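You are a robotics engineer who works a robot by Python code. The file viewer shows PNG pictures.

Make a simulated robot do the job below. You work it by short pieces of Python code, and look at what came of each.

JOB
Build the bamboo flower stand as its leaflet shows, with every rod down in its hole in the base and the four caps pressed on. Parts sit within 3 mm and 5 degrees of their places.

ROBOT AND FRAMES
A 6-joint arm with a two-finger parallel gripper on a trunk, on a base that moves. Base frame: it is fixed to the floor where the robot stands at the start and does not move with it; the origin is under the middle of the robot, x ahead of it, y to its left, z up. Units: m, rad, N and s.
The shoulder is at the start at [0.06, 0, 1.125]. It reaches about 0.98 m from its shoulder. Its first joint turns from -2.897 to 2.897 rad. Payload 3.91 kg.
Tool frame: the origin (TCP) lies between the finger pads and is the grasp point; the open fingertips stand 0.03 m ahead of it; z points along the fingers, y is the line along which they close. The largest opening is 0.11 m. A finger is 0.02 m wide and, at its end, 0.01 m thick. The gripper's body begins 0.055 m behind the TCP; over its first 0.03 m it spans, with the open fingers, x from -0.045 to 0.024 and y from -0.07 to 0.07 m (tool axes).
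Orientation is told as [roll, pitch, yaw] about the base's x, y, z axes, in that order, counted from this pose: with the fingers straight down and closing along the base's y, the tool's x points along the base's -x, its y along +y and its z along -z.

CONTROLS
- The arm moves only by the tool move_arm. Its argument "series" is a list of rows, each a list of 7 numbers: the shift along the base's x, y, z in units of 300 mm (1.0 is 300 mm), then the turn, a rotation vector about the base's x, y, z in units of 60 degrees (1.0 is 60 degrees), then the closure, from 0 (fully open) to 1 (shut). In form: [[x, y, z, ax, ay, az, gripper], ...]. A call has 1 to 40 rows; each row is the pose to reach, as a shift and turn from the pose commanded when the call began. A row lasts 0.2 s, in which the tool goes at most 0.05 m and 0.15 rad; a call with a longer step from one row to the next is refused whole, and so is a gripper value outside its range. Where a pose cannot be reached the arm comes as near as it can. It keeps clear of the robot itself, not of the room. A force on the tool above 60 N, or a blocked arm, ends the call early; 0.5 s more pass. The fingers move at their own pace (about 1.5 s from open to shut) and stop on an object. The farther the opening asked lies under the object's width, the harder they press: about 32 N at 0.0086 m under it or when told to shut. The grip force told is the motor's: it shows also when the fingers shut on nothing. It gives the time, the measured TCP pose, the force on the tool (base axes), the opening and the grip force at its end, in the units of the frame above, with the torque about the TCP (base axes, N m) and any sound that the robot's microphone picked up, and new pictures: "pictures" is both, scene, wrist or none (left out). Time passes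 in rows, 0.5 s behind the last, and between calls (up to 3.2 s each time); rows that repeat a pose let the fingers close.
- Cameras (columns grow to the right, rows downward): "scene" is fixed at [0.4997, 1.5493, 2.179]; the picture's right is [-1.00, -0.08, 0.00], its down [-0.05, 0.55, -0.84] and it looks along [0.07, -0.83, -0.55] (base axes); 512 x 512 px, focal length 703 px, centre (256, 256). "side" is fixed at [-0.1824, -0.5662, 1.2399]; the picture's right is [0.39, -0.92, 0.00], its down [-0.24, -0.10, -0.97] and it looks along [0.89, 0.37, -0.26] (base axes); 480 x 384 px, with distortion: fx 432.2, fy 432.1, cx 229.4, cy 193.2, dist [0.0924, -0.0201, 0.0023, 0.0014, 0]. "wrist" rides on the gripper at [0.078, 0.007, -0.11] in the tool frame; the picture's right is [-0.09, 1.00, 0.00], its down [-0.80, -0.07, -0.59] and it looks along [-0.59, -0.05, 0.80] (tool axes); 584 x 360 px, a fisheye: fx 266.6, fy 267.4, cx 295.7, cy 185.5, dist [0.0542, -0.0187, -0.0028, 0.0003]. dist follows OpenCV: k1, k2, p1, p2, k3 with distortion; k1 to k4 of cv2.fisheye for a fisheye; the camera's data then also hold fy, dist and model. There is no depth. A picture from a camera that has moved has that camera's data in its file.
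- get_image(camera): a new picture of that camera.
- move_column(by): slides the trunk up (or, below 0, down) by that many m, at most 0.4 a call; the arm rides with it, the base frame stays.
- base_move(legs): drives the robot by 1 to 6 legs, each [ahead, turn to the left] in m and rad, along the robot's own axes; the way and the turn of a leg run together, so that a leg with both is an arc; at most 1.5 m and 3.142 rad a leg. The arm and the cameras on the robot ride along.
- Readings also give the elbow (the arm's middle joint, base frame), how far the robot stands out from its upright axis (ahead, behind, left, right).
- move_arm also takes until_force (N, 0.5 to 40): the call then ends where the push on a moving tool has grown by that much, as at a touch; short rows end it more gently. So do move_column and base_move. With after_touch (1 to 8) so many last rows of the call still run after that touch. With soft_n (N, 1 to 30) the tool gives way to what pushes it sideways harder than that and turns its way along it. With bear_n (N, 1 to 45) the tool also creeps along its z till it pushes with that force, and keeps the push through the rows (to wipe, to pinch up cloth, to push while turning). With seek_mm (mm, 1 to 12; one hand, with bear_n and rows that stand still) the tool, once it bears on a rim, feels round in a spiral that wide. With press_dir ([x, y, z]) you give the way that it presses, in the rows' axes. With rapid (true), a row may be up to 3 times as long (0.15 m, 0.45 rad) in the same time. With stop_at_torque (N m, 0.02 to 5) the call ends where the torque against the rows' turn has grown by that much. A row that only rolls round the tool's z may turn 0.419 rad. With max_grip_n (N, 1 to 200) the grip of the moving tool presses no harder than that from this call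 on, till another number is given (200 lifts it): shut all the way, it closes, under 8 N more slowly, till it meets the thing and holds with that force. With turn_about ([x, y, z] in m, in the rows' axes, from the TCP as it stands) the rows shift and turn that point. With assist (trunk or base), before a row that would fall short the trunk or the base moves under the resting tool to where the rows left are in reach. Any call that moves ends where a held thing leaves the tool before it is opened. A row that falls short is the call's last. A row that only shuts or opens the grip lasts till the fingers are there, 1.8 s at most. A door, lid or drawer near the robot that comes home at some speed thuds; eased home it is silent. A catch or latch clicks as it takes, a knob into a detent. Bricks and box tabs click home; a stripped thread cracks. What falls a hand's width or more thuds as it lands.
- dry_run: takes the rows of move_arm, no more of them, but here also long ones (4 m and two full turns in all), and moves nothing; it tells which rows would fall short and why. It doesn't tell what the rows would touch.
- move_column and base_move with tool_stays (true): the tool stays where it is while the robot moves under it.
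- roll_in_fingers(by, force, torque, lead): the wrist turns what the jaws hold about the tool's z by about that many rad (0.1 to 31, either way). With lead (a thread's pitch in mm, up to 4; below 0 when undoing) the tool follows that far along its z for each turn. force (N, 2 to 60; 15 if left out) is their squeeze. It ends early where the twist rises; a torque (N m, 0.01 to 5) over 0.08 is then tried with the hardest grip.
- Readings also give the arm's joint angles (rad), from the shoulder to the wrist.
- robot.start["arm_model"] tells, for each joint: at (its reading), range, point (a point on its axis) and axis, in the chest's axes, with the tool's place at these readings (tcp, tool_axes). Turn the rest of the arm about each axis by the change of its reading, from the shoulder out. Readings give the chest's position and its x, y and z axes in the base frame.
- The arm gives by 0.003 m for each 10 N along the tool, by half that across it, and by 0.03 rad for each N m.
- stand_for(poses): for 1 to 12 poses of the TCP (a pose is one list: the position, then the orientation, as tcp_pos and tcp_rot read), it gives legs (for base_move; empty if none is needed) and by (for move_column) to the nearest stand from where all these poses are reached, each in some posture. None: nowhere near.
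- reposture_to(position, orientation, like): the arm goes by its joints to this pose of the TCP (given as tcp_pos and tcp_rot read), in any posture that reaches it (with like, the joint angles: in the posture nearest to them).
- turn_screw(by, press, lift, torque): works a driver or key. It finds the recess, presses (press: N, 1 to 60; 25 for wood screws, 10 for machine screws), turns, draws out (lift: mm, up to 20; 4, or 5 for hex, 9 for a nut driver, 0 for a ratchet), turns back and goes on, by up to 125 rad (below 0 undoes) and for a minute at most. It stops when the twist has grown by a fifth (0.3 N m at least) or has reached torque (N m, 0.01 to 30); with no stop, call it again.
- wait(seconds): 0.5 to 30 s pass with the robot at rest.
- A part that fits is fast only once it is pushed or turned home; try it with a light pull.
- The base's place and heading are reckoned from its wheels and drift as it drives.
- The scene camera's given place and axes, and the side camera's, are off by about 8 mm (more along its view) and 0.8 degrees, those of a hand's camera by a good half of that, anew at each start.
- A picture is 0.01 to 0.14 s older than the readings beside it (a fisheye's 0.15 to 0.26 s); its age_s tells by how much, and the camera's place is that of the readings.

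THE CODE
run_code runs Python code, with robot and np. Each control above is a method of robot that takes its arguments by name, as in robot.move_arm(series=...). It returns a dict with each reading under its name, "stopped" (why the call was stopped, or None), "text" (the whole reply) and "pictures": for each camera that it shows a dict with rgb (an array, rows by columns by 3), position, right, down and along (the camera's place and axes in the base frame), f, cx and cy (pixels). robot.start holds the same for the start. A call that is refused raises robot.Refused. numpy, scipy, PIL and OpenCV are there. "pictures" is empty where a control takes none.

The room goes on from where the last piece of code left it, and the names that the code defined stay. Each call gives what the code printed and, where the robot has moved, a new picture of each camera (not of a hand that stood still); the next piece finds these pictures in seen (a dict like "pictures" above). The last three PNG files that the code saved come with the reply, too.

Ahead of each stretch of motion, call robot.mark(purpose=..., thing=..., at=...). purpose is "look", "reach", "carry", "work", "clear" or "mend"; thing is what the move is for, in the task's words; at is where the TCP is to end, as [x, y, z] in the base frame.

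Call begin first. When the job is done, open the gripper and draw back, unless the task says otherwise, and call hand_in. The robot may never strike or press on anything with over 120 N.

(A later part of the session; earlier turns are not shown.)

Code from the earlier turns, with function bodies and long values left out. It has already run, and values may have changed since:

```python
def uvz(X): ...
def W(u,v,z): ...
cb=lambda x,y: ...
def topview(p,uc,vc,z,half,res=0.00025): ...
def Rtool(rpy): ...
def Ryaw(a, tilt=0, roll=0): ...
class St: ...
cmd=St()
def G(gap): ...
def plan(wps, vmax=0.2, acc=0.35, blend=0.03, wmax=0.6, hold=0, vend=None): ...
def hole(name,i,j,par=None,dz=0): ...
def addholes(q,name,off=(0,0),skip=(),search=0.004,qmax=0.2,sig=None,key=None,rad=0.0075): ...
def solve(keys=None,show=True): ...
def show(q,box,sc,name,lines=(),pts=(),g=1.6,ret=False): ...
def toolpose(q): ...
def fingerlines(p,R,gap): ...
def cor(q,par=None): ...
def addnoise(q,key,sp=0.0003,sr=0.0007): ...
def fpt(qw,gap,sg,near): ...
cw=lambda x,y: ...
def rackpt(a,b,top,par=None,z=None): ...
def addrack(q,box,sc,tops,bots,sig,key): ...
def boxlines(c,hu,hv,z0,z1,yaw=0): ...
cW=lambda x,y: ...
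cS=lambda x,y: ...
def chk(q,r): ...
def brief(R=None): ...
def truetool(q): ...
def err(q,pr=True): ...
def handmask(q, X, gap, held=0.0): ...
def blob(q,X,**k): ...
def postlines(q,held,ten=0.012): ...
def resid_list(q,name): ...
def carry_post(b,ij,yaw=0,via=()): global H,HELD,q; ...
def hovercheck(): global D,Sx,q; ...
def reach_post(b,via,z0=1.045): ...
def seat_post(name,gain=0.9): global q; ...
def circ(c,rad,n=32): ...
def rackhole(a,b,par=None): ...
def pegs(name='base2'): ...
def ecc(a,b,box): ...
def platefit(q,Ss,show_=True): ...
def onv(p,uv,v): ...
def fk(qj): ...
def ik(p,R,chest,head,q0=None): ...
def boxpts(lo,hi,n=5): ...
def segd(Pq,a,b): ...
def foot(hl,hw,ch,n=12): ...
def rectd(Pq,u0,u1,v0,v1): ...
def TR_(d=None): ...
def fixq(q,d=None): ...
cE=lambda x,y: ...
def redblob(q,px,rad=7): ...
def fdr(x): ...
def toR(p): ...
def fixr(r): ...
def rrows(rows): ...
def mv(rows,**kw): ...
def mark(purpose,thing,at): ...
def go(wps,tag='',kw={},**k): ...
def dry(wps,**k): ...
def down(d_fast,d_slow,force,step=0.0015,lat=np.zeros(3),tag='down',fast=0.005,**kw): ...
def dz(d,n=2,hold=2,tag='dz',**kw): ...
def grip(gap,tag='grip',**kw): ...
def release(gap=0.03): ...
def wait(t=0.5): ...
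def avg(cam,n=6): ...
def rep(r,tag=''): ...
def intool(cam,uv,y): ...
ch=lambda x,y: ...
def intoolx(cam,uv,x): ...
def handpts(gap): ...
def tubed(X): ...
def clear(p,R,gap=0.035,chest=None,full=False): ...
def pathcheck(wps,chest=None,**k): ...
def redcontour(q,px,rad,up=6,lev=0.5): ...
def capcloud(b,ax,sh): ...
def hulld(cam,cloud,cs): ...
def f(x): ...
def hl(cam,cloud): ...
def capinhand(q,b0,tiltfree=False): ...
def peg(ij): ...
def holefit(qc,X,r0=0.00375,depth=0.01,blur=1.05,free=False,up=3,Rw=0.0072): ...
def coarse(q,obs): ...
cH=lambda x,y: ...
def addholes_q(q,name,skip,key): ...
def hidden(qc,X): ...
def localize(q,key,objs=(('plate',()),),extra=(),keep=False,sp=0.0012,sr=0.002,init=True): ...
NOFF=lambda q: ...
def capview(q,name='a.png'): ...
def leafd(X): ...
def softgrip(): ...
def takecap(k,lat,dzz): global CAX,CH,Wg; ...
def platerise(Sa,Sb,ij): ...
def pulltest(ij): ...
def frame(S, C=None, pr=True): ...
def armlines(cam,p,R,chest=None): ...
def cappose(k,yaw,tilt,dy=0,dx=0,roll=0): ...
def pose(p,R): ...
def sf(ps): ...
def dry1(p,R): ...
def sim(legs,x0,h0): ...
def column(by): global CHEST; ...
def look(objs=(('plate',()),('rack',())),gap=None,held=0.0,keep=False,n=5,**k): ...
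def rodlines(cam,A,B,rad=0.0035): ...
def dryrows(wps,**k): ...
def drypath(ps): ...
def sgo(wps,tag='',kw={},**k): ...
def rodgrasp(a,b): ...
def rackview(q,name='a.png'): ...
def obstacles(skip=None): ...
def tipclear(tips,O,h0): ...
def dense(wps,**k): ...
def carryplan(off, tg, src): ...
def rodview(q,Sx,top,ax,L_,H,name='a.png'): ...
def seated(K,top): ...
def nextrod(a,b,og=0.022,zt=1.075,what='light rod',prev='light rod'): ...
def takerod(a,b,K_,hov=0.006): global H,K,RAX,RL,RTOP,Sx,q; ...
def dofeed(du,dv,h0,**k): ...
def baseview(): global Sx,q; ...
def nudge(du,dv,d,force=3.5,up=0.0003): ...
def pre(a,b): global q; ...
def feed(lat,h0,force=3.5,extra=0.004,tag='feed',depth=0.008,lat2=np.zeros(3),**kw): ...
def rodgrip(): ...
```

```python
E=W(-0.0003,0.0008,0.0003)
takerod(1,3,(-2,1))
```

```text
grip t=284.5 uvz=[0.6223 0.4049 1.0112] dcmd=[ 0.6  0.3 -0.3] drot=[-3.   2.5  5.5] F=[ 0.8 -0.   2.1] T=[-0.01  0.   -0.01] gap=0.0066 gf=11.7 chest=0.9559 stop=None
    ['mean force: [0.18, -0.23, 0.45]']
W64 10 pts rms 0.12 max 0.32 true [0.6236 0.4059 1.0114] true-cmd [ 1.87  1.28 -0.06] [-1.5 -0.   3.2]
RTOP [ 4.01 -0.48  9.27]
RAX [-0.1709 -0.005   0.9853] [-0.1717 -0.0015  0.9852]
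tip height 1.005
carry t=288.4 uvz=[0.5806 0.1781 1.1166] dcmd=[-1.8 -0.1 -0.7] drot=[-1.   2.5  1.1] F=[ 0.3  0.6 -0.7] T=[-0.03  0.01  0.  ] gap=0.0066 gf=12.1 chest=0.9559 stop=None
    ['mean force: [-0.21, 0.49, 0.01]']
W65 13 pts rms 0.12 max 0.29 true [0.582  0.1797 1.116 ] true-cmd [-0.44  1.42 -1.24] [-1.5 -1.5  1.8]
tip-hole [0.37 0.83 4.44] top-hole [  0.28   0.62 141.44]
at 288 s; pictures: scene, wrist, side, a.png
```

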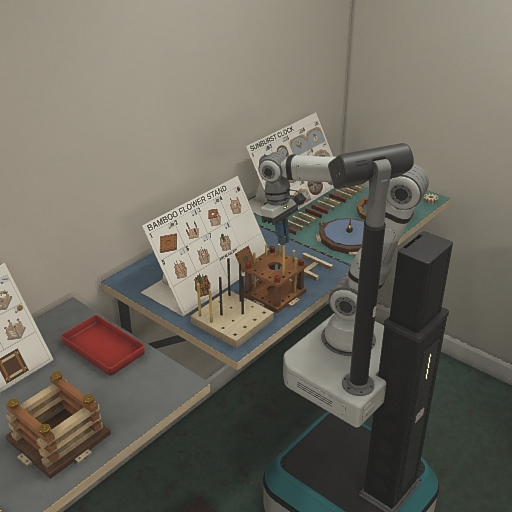

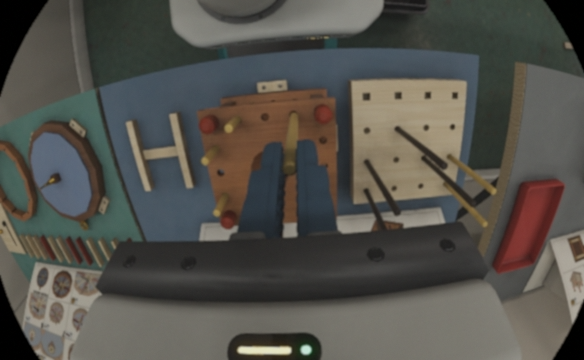

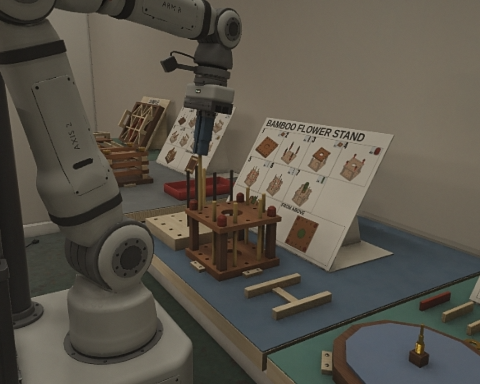

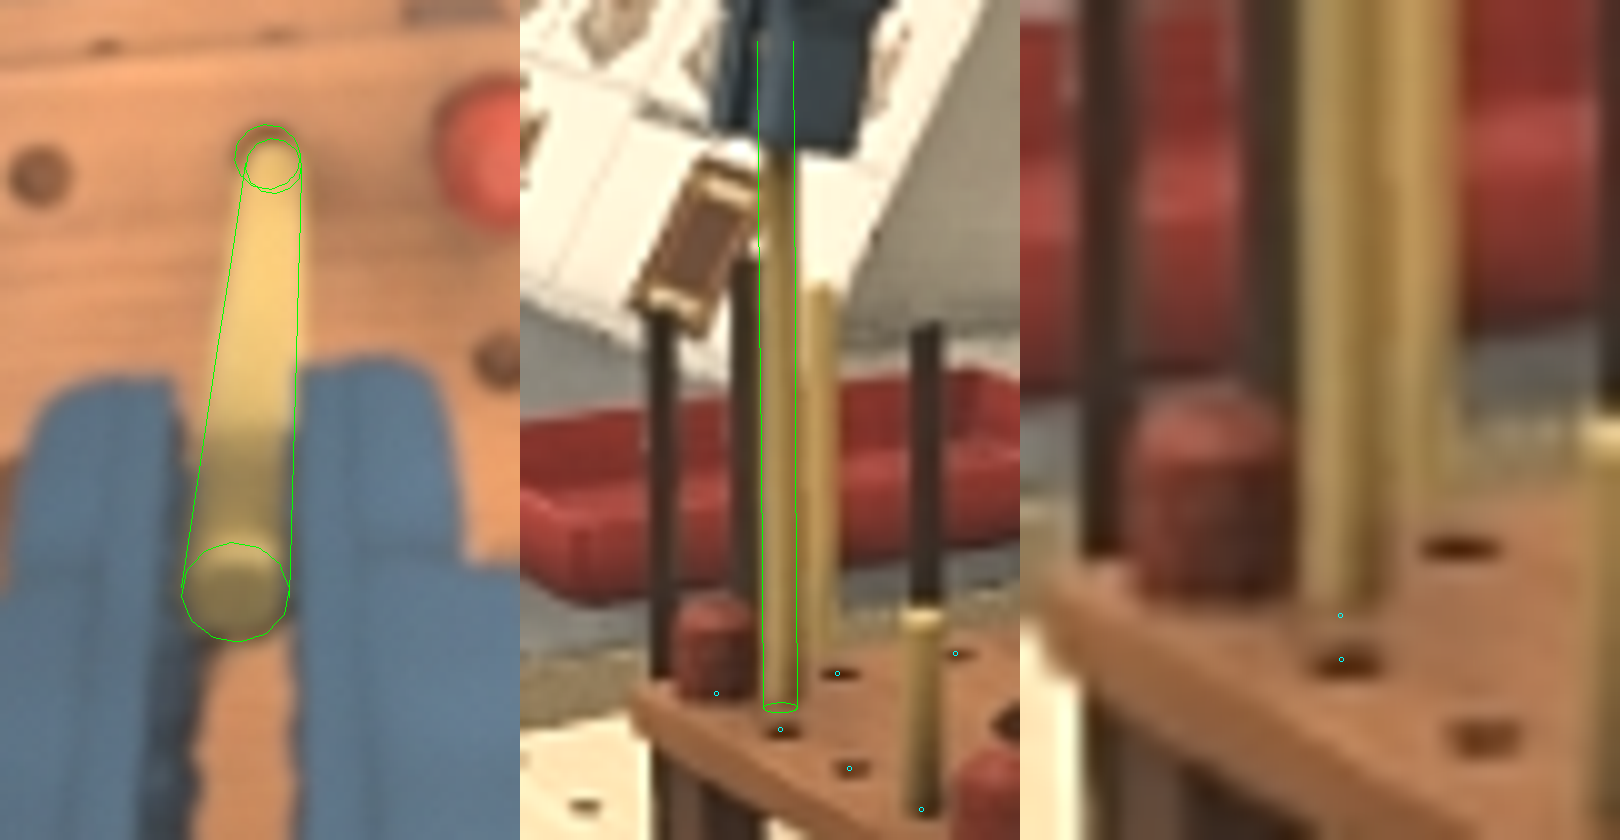

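```python
r=dofeed(-0.3,-0.55,0.0046,lat2=W(0,0.0004,0),force=4.5)
baseview()
```

```text
feed t=295.4 uvz=[0.5822 0.1774 1.0133] dcmd=[ 0.  -0.7  0. ] drot=[-1.   2.5  1.1] F=[-0.6 -0.5  1.2] T=[-0.02 -0.02 -0.02] gap=0.0066 gf=12.0 chest=0.9559 stop=stopped in row 32: the force on the tool changed by as much as was asked; the commanded pose now lies on the row's line, as far along as the tool got
tip z ~ 0.8668
W66 9 pts rms 0.07 max 0.2 true [0.5821 0.1784 1.0127] true-cmd [-0.01  0.28 -0.62] [ 0.  -0.6  1.2]
tip-basehole [ 0.29 -0.03 -8.69] at plate [ 0.39 -0.53  0.  ] top [ 0.4  -0.65 38.11]
plate 7 shift [ 0.26 -0.34 -0.42] rms 0.09
base2 4 shift [ 0.07 -0.11 -0.89] rms 0.06
at 295 s; pictures: scene, wrist, side, c.png, a.png
```

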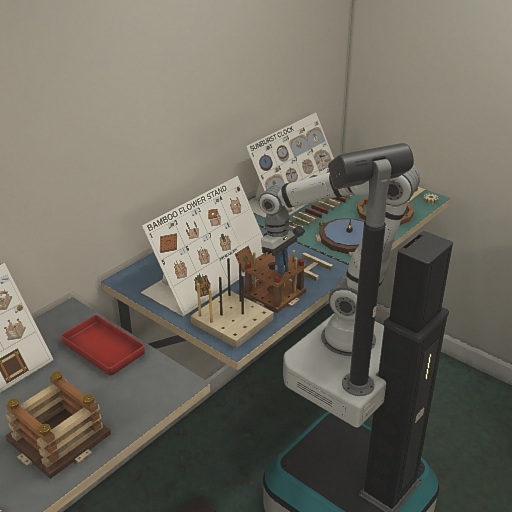

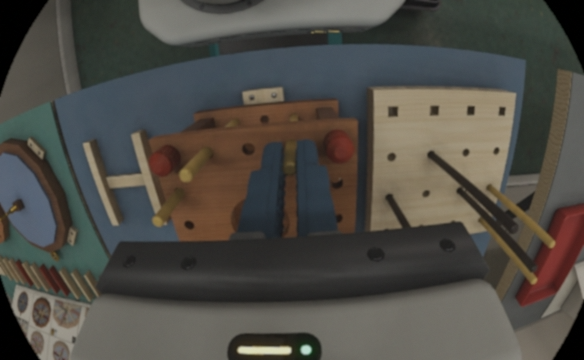

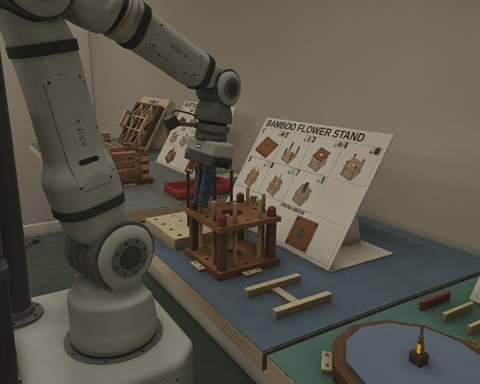

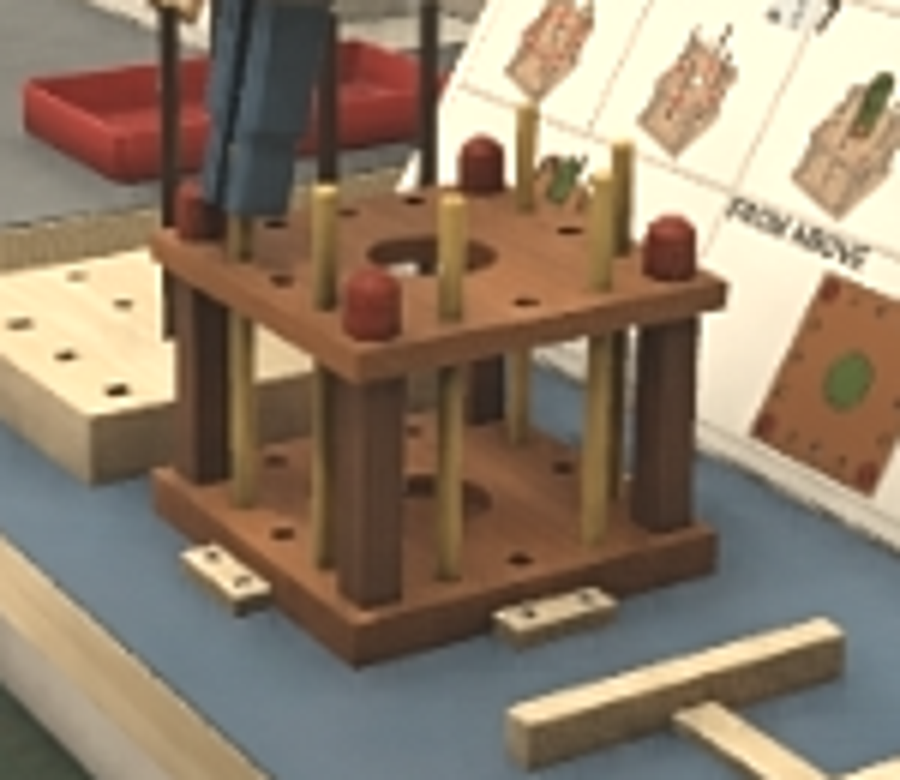

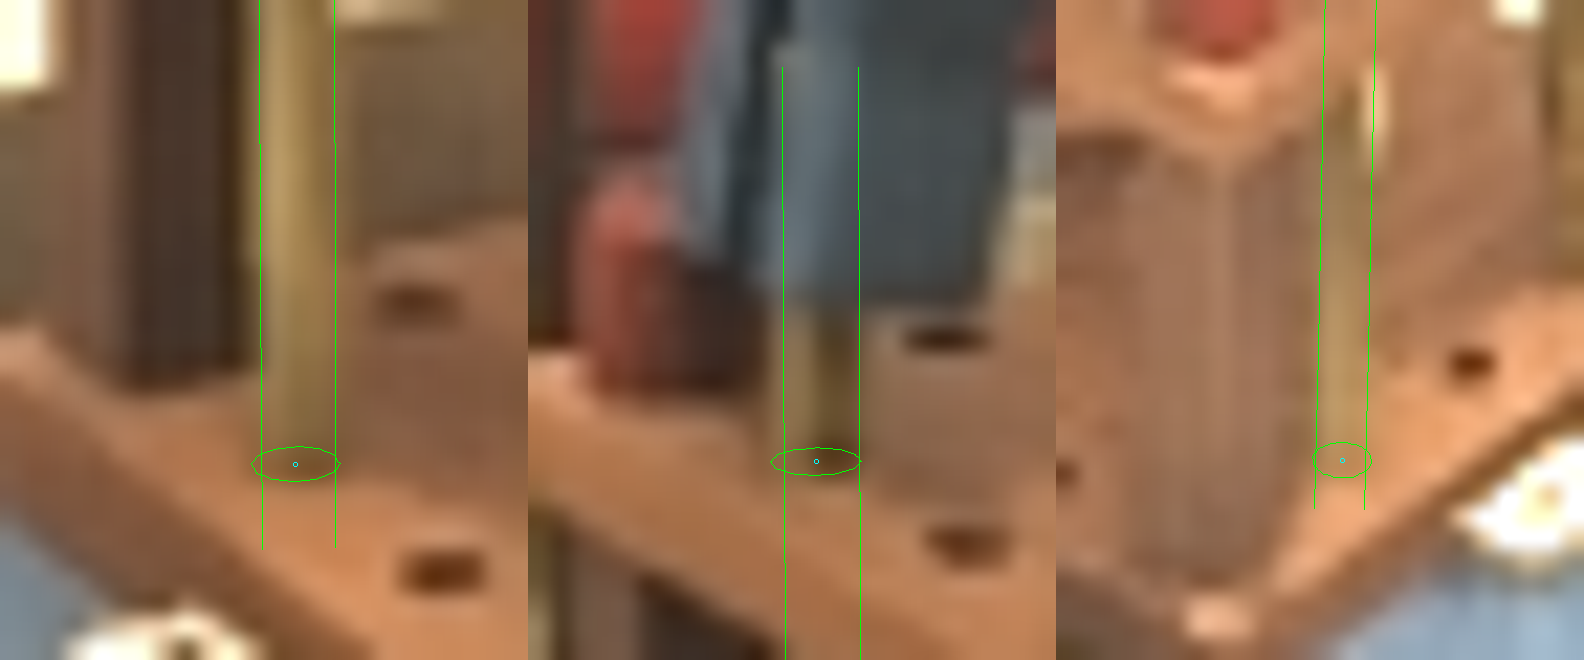

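```python
seated((-2,1),1.005)
E=W(0.0003,0.0008,0.001)
nextrod(3,3,og=0.013);t=pre(3,3)
```

```text
release t=296.0 uvz=[0.5821 0.1774 1.0131] dcmd=[-0.  -0.6 -0.2] drot=[-1.   2.5  1.1] F=[ 0.3 -0.1  0.1] T=[0.01 0.03 0.01] gap=0.0132 gf=0.0 chest=0.9559 stop=None
    ['mean force: [-0.04, -0.08, 0.41]']
reach t=299.9 uvz=[0.711  0.4059 1.0112] dcmd=[-2.2  0.3 -0.5] drot=[0.9 8.5 4.8] F=[ 0.6 -0.7 -0.7] T=[-0.04 -0.02  0.03] gap=0.0211 gf=0.1 chest=0.9559 stop=None
    ['mean force: [-0.19, 0.18, -0.23]']
W67 7 pts rms 0.13 max 0.28 true [0.7118 0.4054 1.0122] true-cmd [-1.37 -0.14  0.49] [2.  2.5 2.5]
top in tool [0.17 0.9  9.36]
at 300 s; pictures: scene, wrist, side, a.png
```

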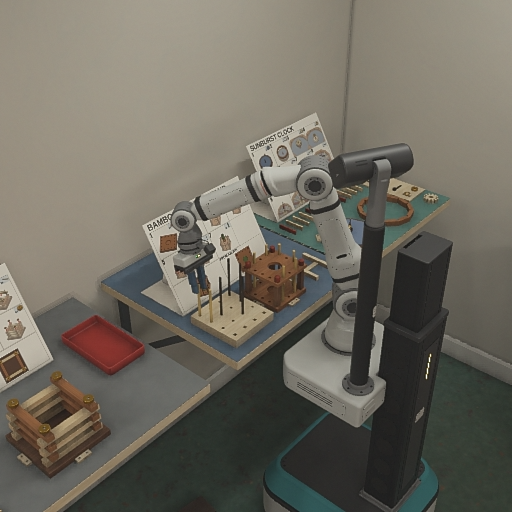

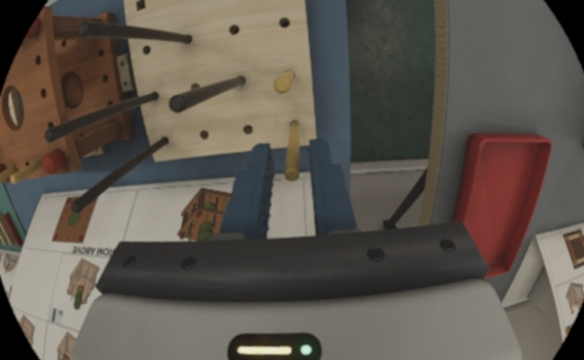

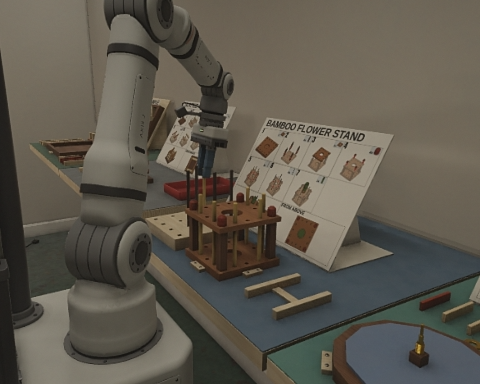

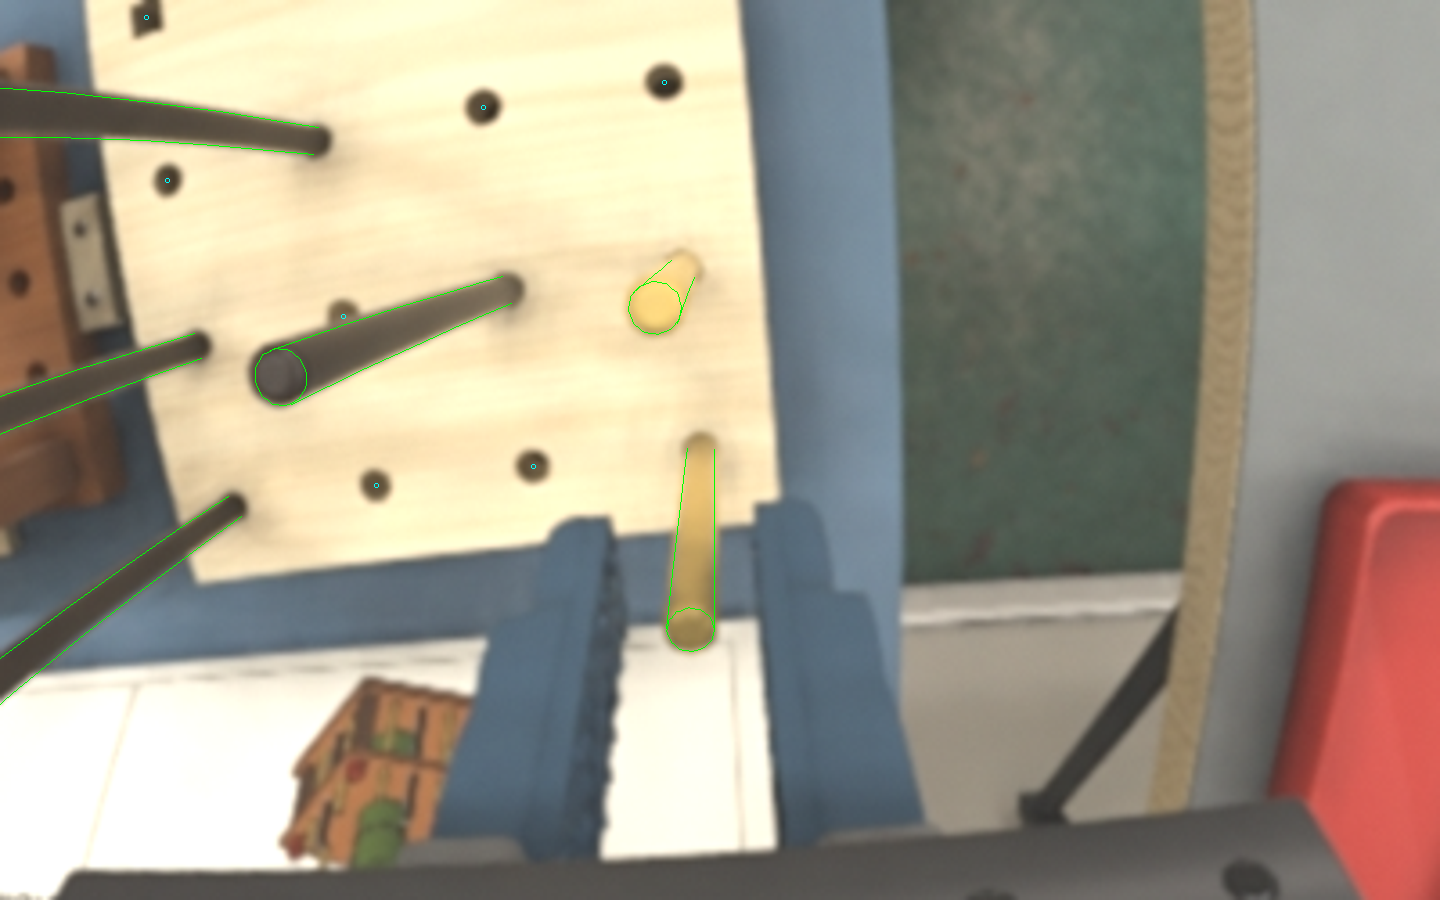

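```python
E=W(-0.0001,0.0008,0.0)
takerod(3,3,(1,2))
```

```text
grip t=301.4 uvz=[0.7111 0.406  1.0107] dcmd=[-2.   0.4 -1. ] drot=[0.9 8.5 4.8] F=[-0.3  0.7  0.3] T=[-0.01  0.03  0.02] gap=0.0067 gf=21.9 chest=0.9559 stop=None
    ['mean force: [-0.04, 0.09, 0.19]']
W68 7 pts rms 0.15 max 0.32 true [0.7116 0.4056 1.0116] true-cmd [-1.57  0.07 -0.07] [2.3 3.1 2.6]
RTOP [0.06 0.69 8.78]
RAX [-0.1747  0.0019  0.9846] [-0.1747 -0.0053  0.9846]
tip height 1.035
carry t=305.6 uvz=[0.6631 0.2063 1.1152] dcmd=[-1.8 -0.3 -2.6] drot=[-0.1  5.5  2. ] F=[ 0.4  0.1 -0.3] T=[ 0.03 -0.02 -0.01] gap=0.0067 gf=21.8 chest=0.9559 stop=None
    ['mean force: [-0.01, -0.15, 0.01]']
W69 13 pts rms 0.14 max 0.47 true [0.6641 0.2069 1.1156] true-cmd [-0.78  0.24 -2.21] [0.4 2.1 0.5]
tip-hole [-0.7  -0.08  3.79] top-hole [ -0.83  -0.54 140.79]
at 306 s; pictures: scene, wrist, side, a.png
```

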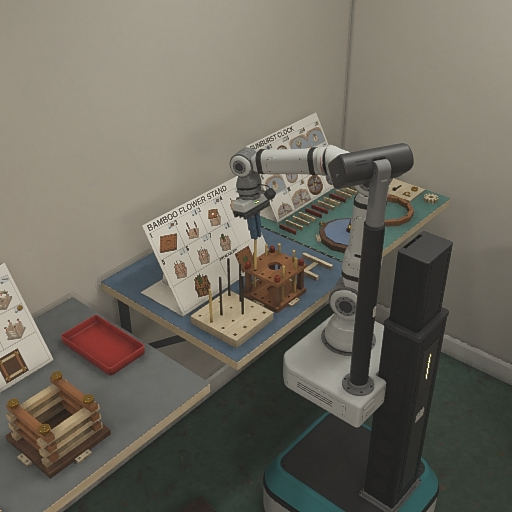

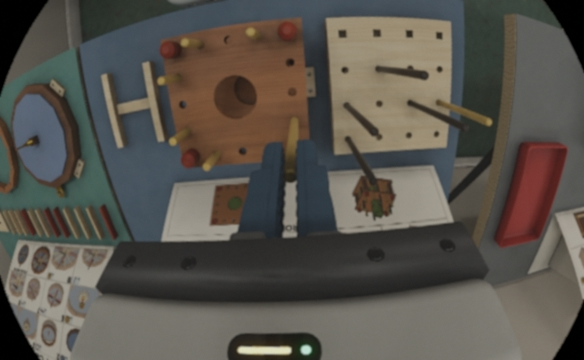

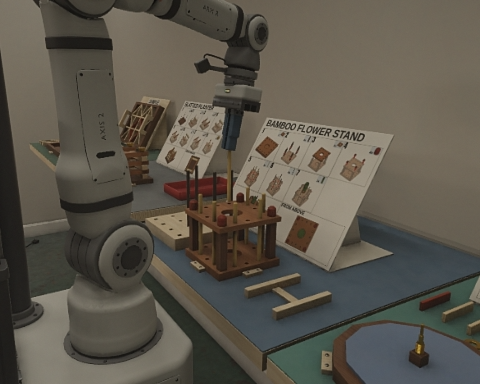

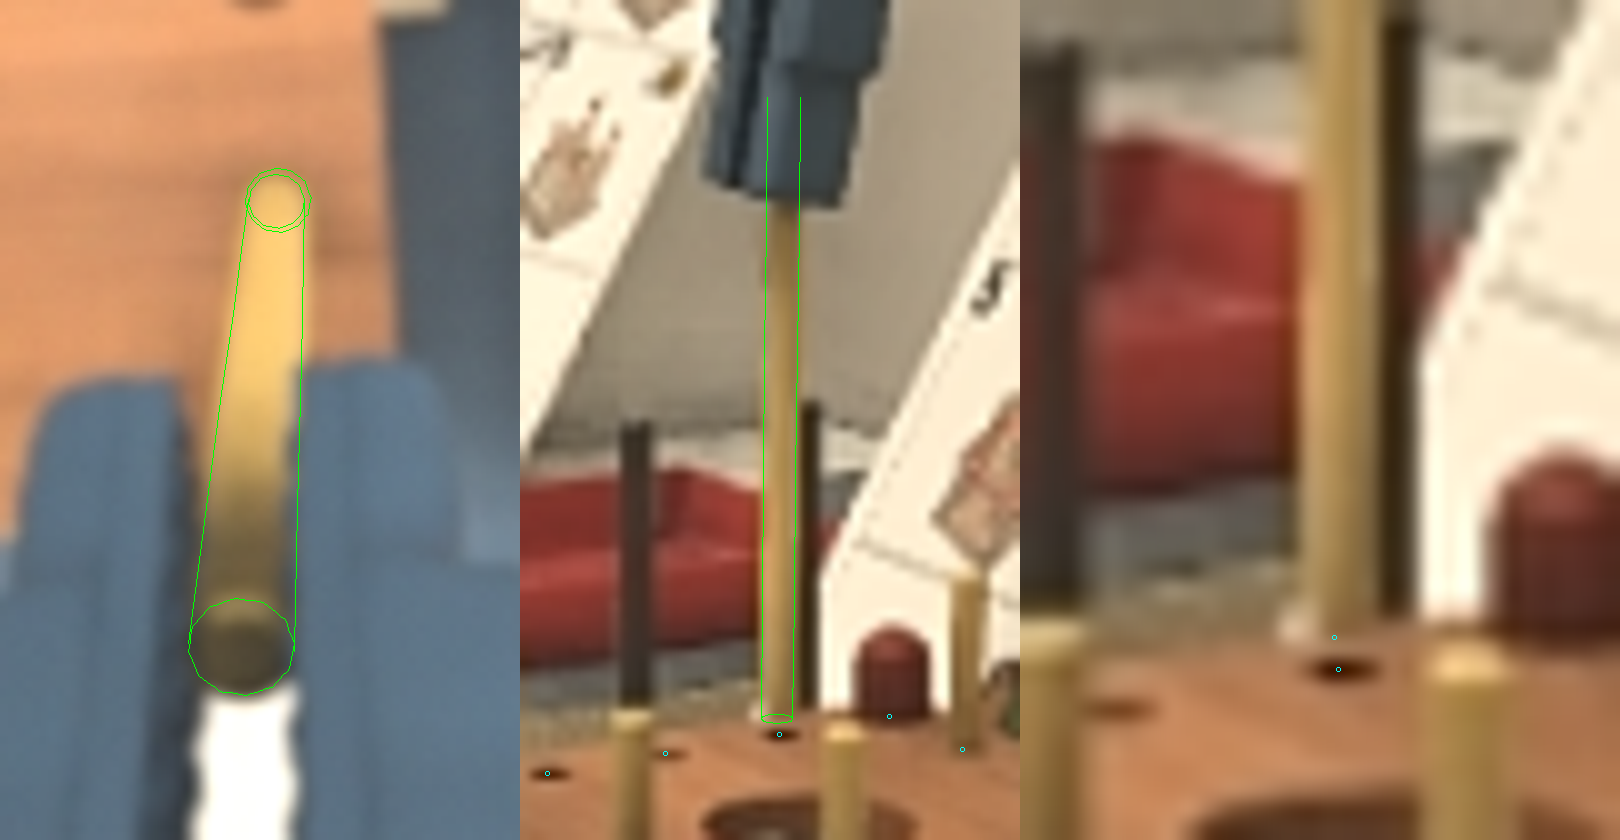

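```python
r=dofeed(0.45,-0.1,0.0055,lat2=W(-0.0002,-0.0001,0),force=4.5)
baseview()
```

```text
feed t=312.7 uvz=[0.6638 0.2063 1.013 ] dcmd=[-1.3 -0.1  0. ] drot=[-0.1  5.5  2. ] F=[0.3 0.2 0.5] T=[-0.   -0.01 -0.02] gap=0.0067 gf=21.0 chest=0.9559 stop=stopped in row 33: the force on the tool changed by as much as was asked; the commanded pose now lies on the row's line, as far along as the tool got
tip z ~ 0.8669
W70 13 pts rms 0.11 max 0.28 true [0.6648 0.2067 1.0127] true-cmd [-0.35  0.28 -0.28] [0.3 3.7 0.6]
tip-basehole [-0.29 -0.12 -8.84] at plate [-0.18 -0.57  0.  ] top [-0.16 -0.69 37.96]
plate 7 shift [ 0.33 -0.04  3.6 ] rms 0.08
base2 3 shift [ 0.14 -0.1   0.46] rms 0.05
at 313 s; pictures: scene, wrist, side, c.png, a.png
```

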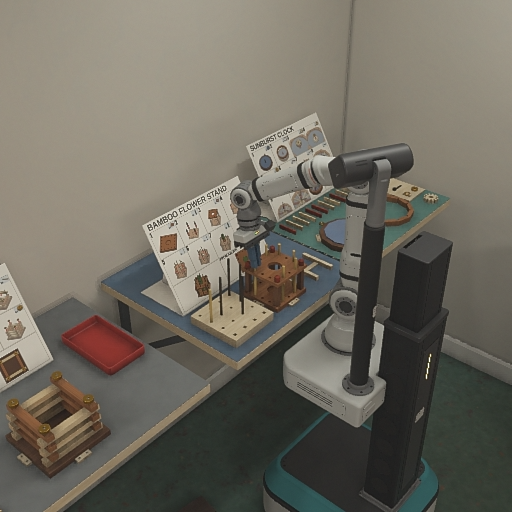

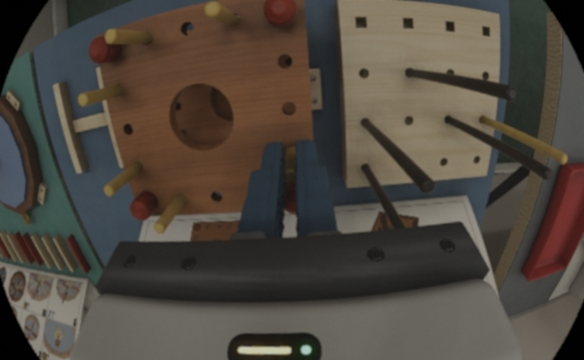

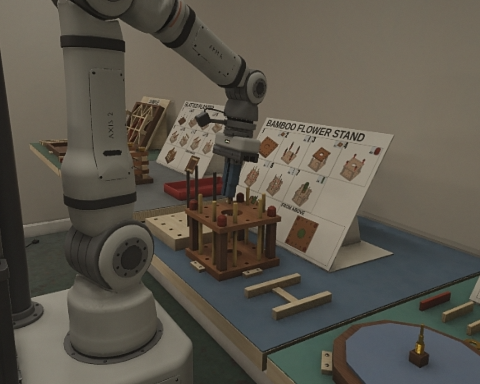

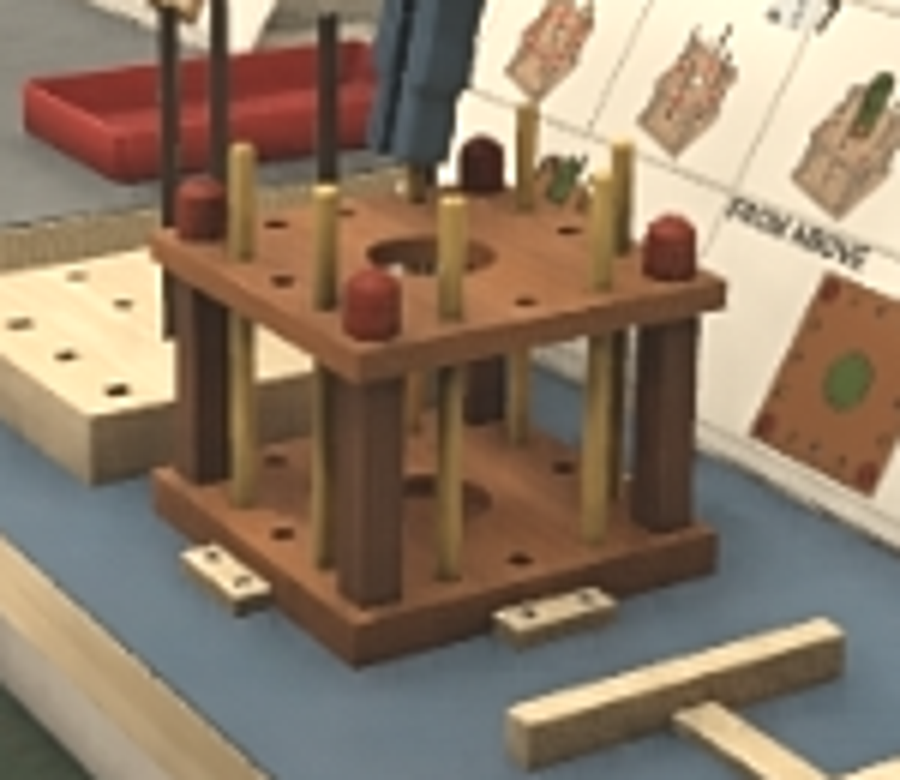

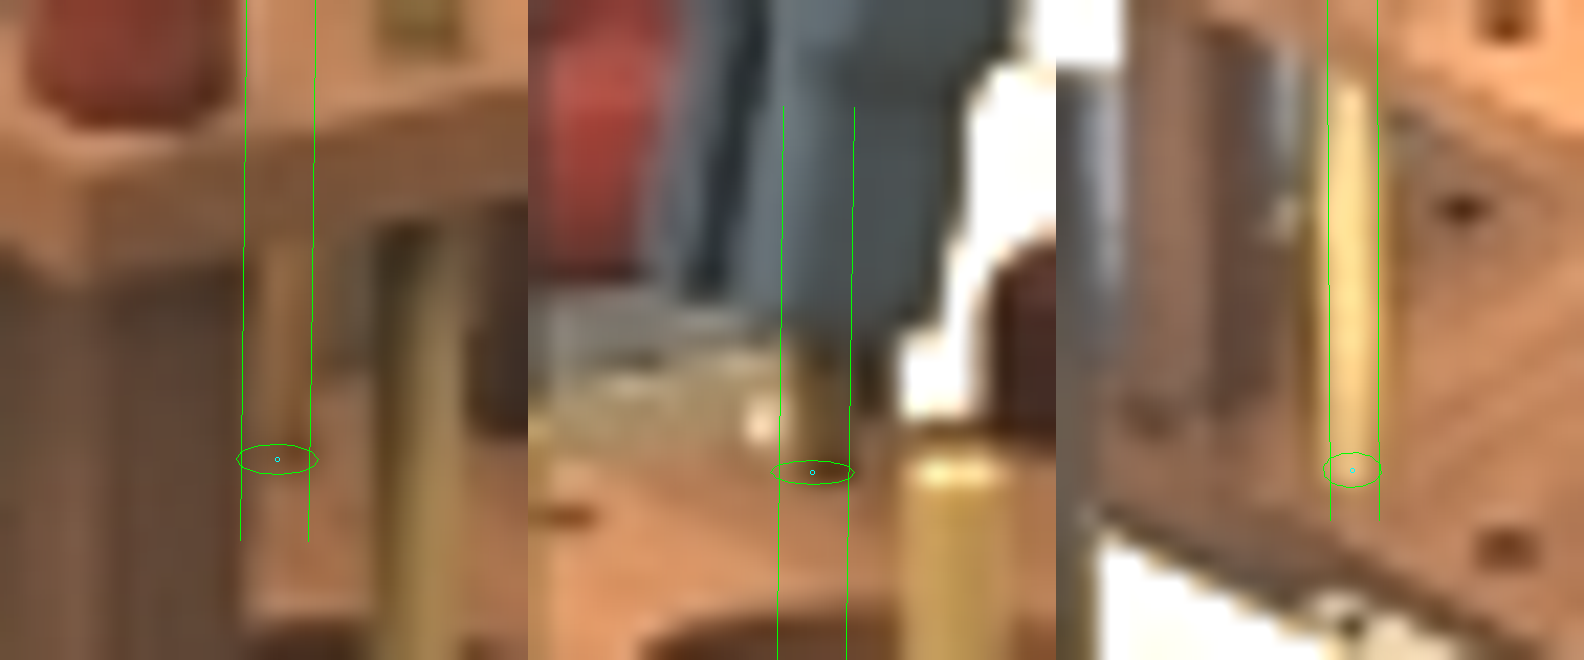

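```python
seated((1,2),1.005)
E=W(-0.0002,0.0006,0.0008)
nextrod(2,3,og=0.022);t=pre(2,3)
```

```text
release t=313.2 uvz=[0.6638 0.2065 1.0128] dcmd=[-1.3  0.  -0.2] drot=[-0.1  5.5  2. ] F=[-0.1 -0.3  0.2] T=[-0.02 -0.01  0.03] gap=0.0221 gf=0.1 chest=0.9559 stop=None
    ['mean force: [-0.09, 0.17, 0.36]']
reach t=316.7 uvz=[0.6665 0.4057 1.0102] dcmd=[-1.   0.5 -1.7] drot=[-0.1  5.5  2. ] F=[0.4 0.6 0.3] T=[-0.01  0.   -0.01] gap=0.0221 gf=0.0 chest=0.9559 stop=None
    ['mean force: [-0.04, 0.27, -0.25]']
W71 9 pts rms 0.1 max 0.23 true [0.6684 0.4058 1.0111] true-cmd [ 0.83  0.63 -0.79] [1.9 4.7 0.3]
top in tool [ 3.   -0.07  8.77]
at 317 s; pictures: scene, wrist, side, a.png
```

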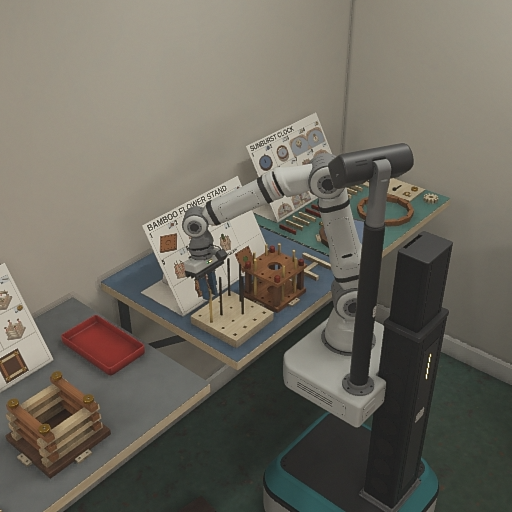

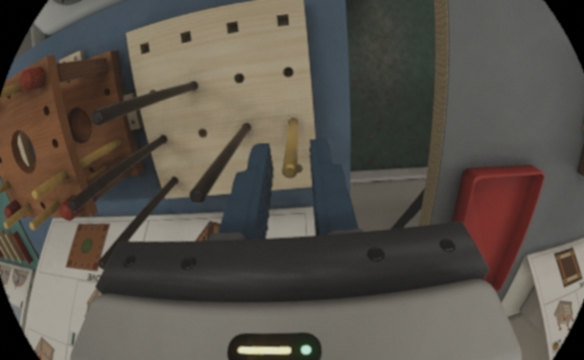

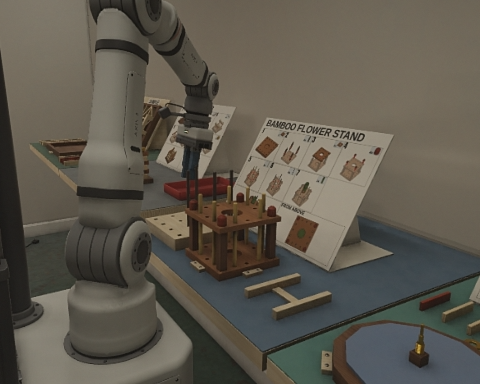

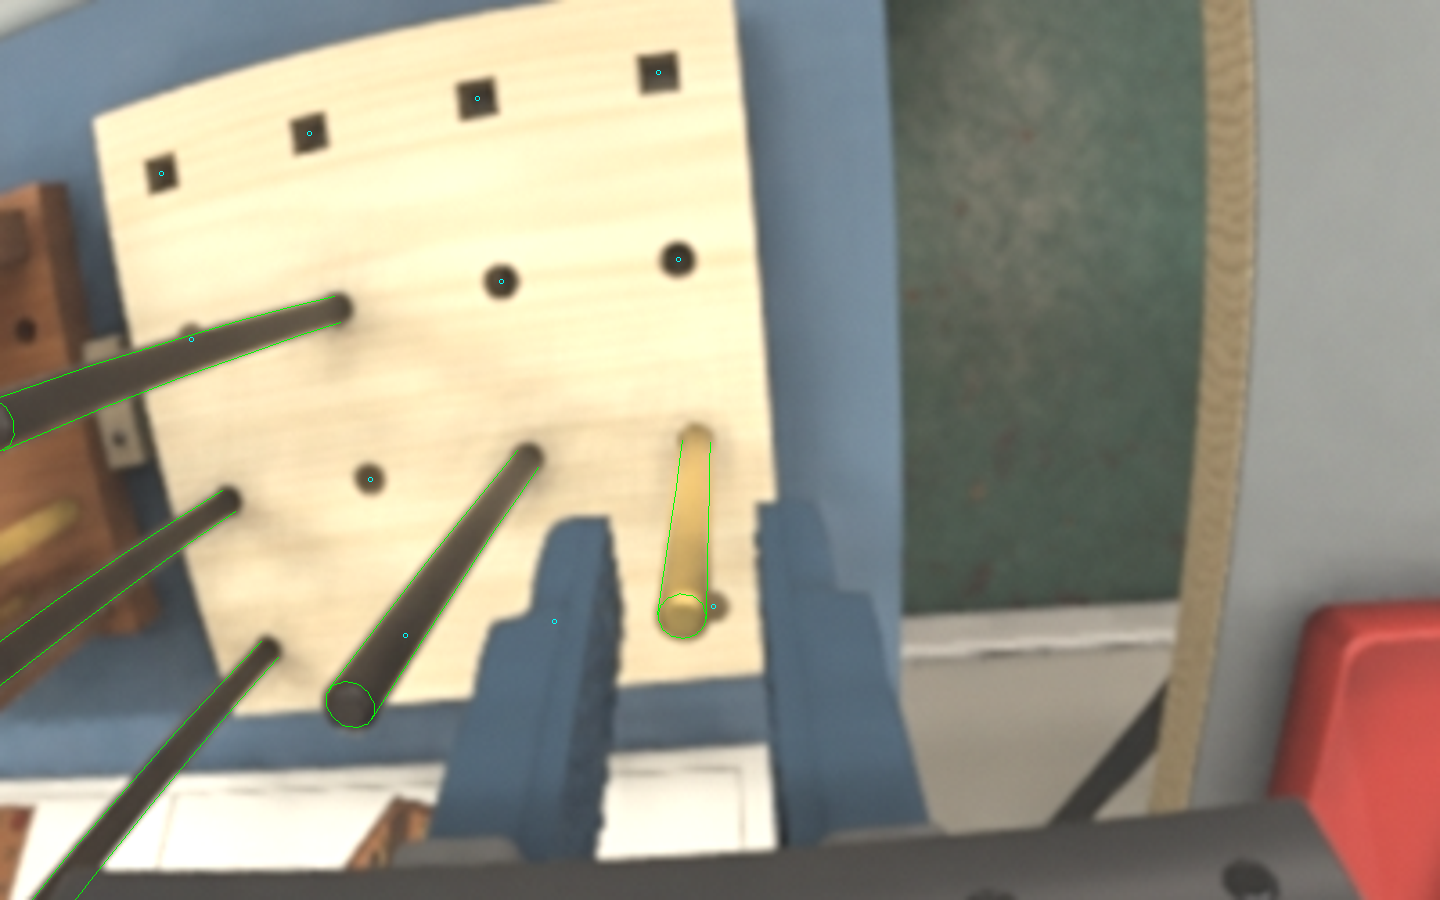

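```python
E=W(-0.0001,0.0006,-0.0003)
takerod(2,3,(-1,2))
```

```text
grip t=318.5 uvz=[0.6671 0.4052 1.0087] dcmd=[-0.5  0.1 -3.2] drot=[-0.1  5.5  2. ] F=[ 0.6 -0.3  0.3] T=[-0.03 -0.01 -0.01] gap=0.0067 gf=13.0 chest=0.9559 stop=None
    ['mean force: [-0.06, -0.11, -0.15]']
W72 9 pts rms 0.09 max 0.24 true [0.6686 0.4061 1.0106] true-cmd [ 1.11  0.9  -1.34] [0.3 4.4 0.5]
RTOP [ 3.38 -0.32  8.28]
RAX [-0.1768 -0.0043  0.9842] [-0.176  -0.0033  0.9844]
tip height 1.035
carry t=322.6 uvz=[0.6066 0.2053 1.1167] dcmd=[-3.2 -1.9 -0.3] drot=[-0.1  5.5  2. ] F=[-0.3 -0.2  0.2] T=[0.01 0.04 0.03] gap=0.0067 gf=13.3 chest=0.9559 stop=None
    ['mean force: [-0.18, -0.01, 0.05]']
W73 13 pts rms 0.06 max 0.1 true [0.6087 0.2066 1.1164] true-cmd [-1.13 -0.61 -0.63] [1.3 3.2 0.8]
tip-hole [-1.21 -0.59  5.68] top-hole [ -1.49  -1.18 142.68]
at 323 s; pictures: scene, wrist, side, a.png
```

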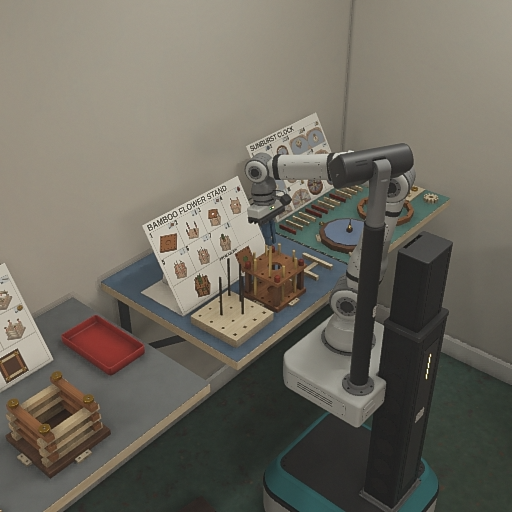

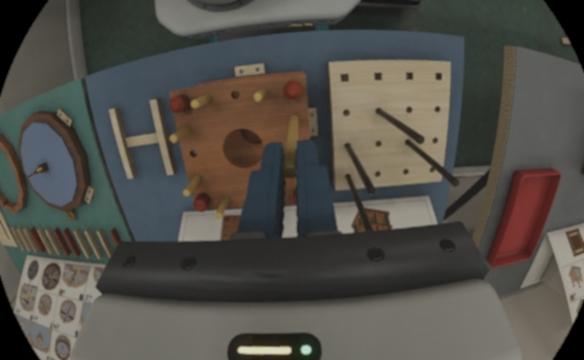

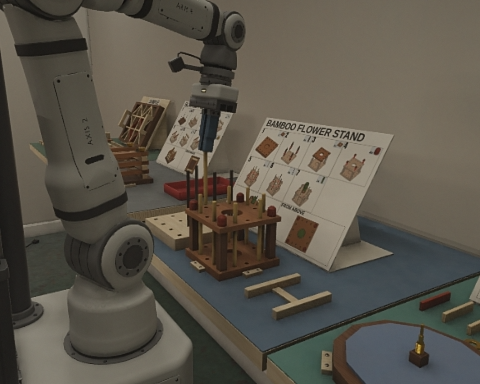

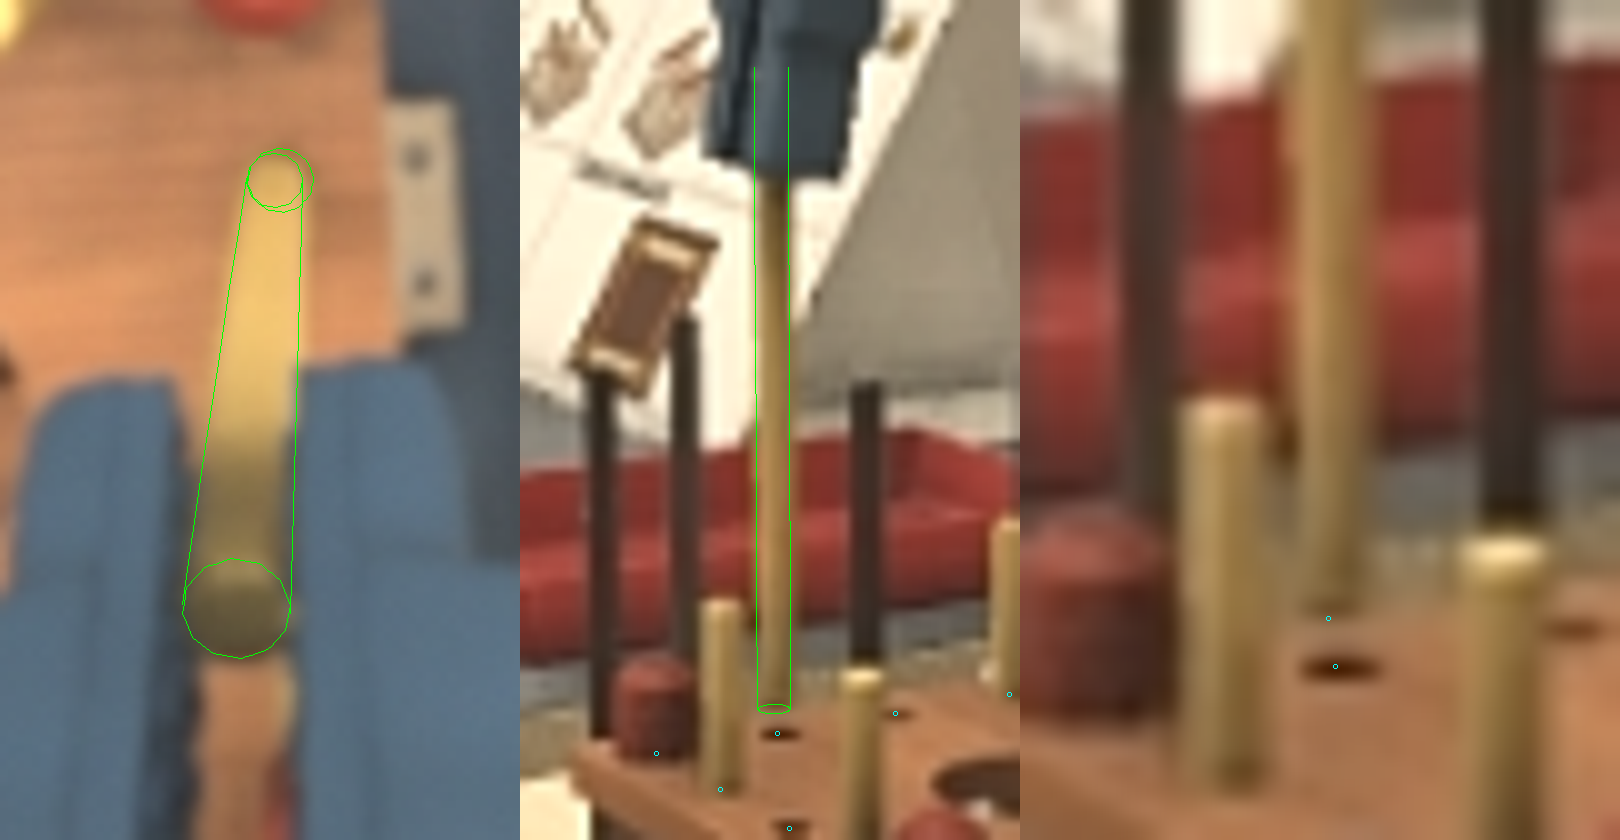

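```python
r=dofeed(0.75,0.15,0.006,lat2=W(-0.00035,-0.0003,0),force=4.5)
baseview()
```

```text
feed t=329.9 uvz=[0.6082 0.2081 1.0119] dcmd=[-2.  1.  0.] drot=[0.9 7.5 2.8] F=[-0.9  0.8  1.2] T=[-0.06  0.03 -0.01] gap=0.0067 gf=12.9 chest=0.9558 stop=stopped in row 33: the force on the tool changed by as much as was asked; the commanded pose now lies on the row's line, as far along as the tool got
tip z ~ 0.867
W74 10 pts rms 0.06 max 0.13 true [0.6106 0.2078 1.0122] true-cmd [0.45 0.75 0.27] [-0.1  6.1  1.2]
tip-basehole [ 0.31  0.59 -8.31] at plate [0.44 0.13 0.  ] top [ 0.47  0.01 38.49]
plate 6 shift [ 0.09 -0.4   1.32] rms 0.09
base2 1 shift [-0.38  0.16  0.  ] rms 0.0
at 330 s; pictures: scene, wrist, side, c.png, a.png
```

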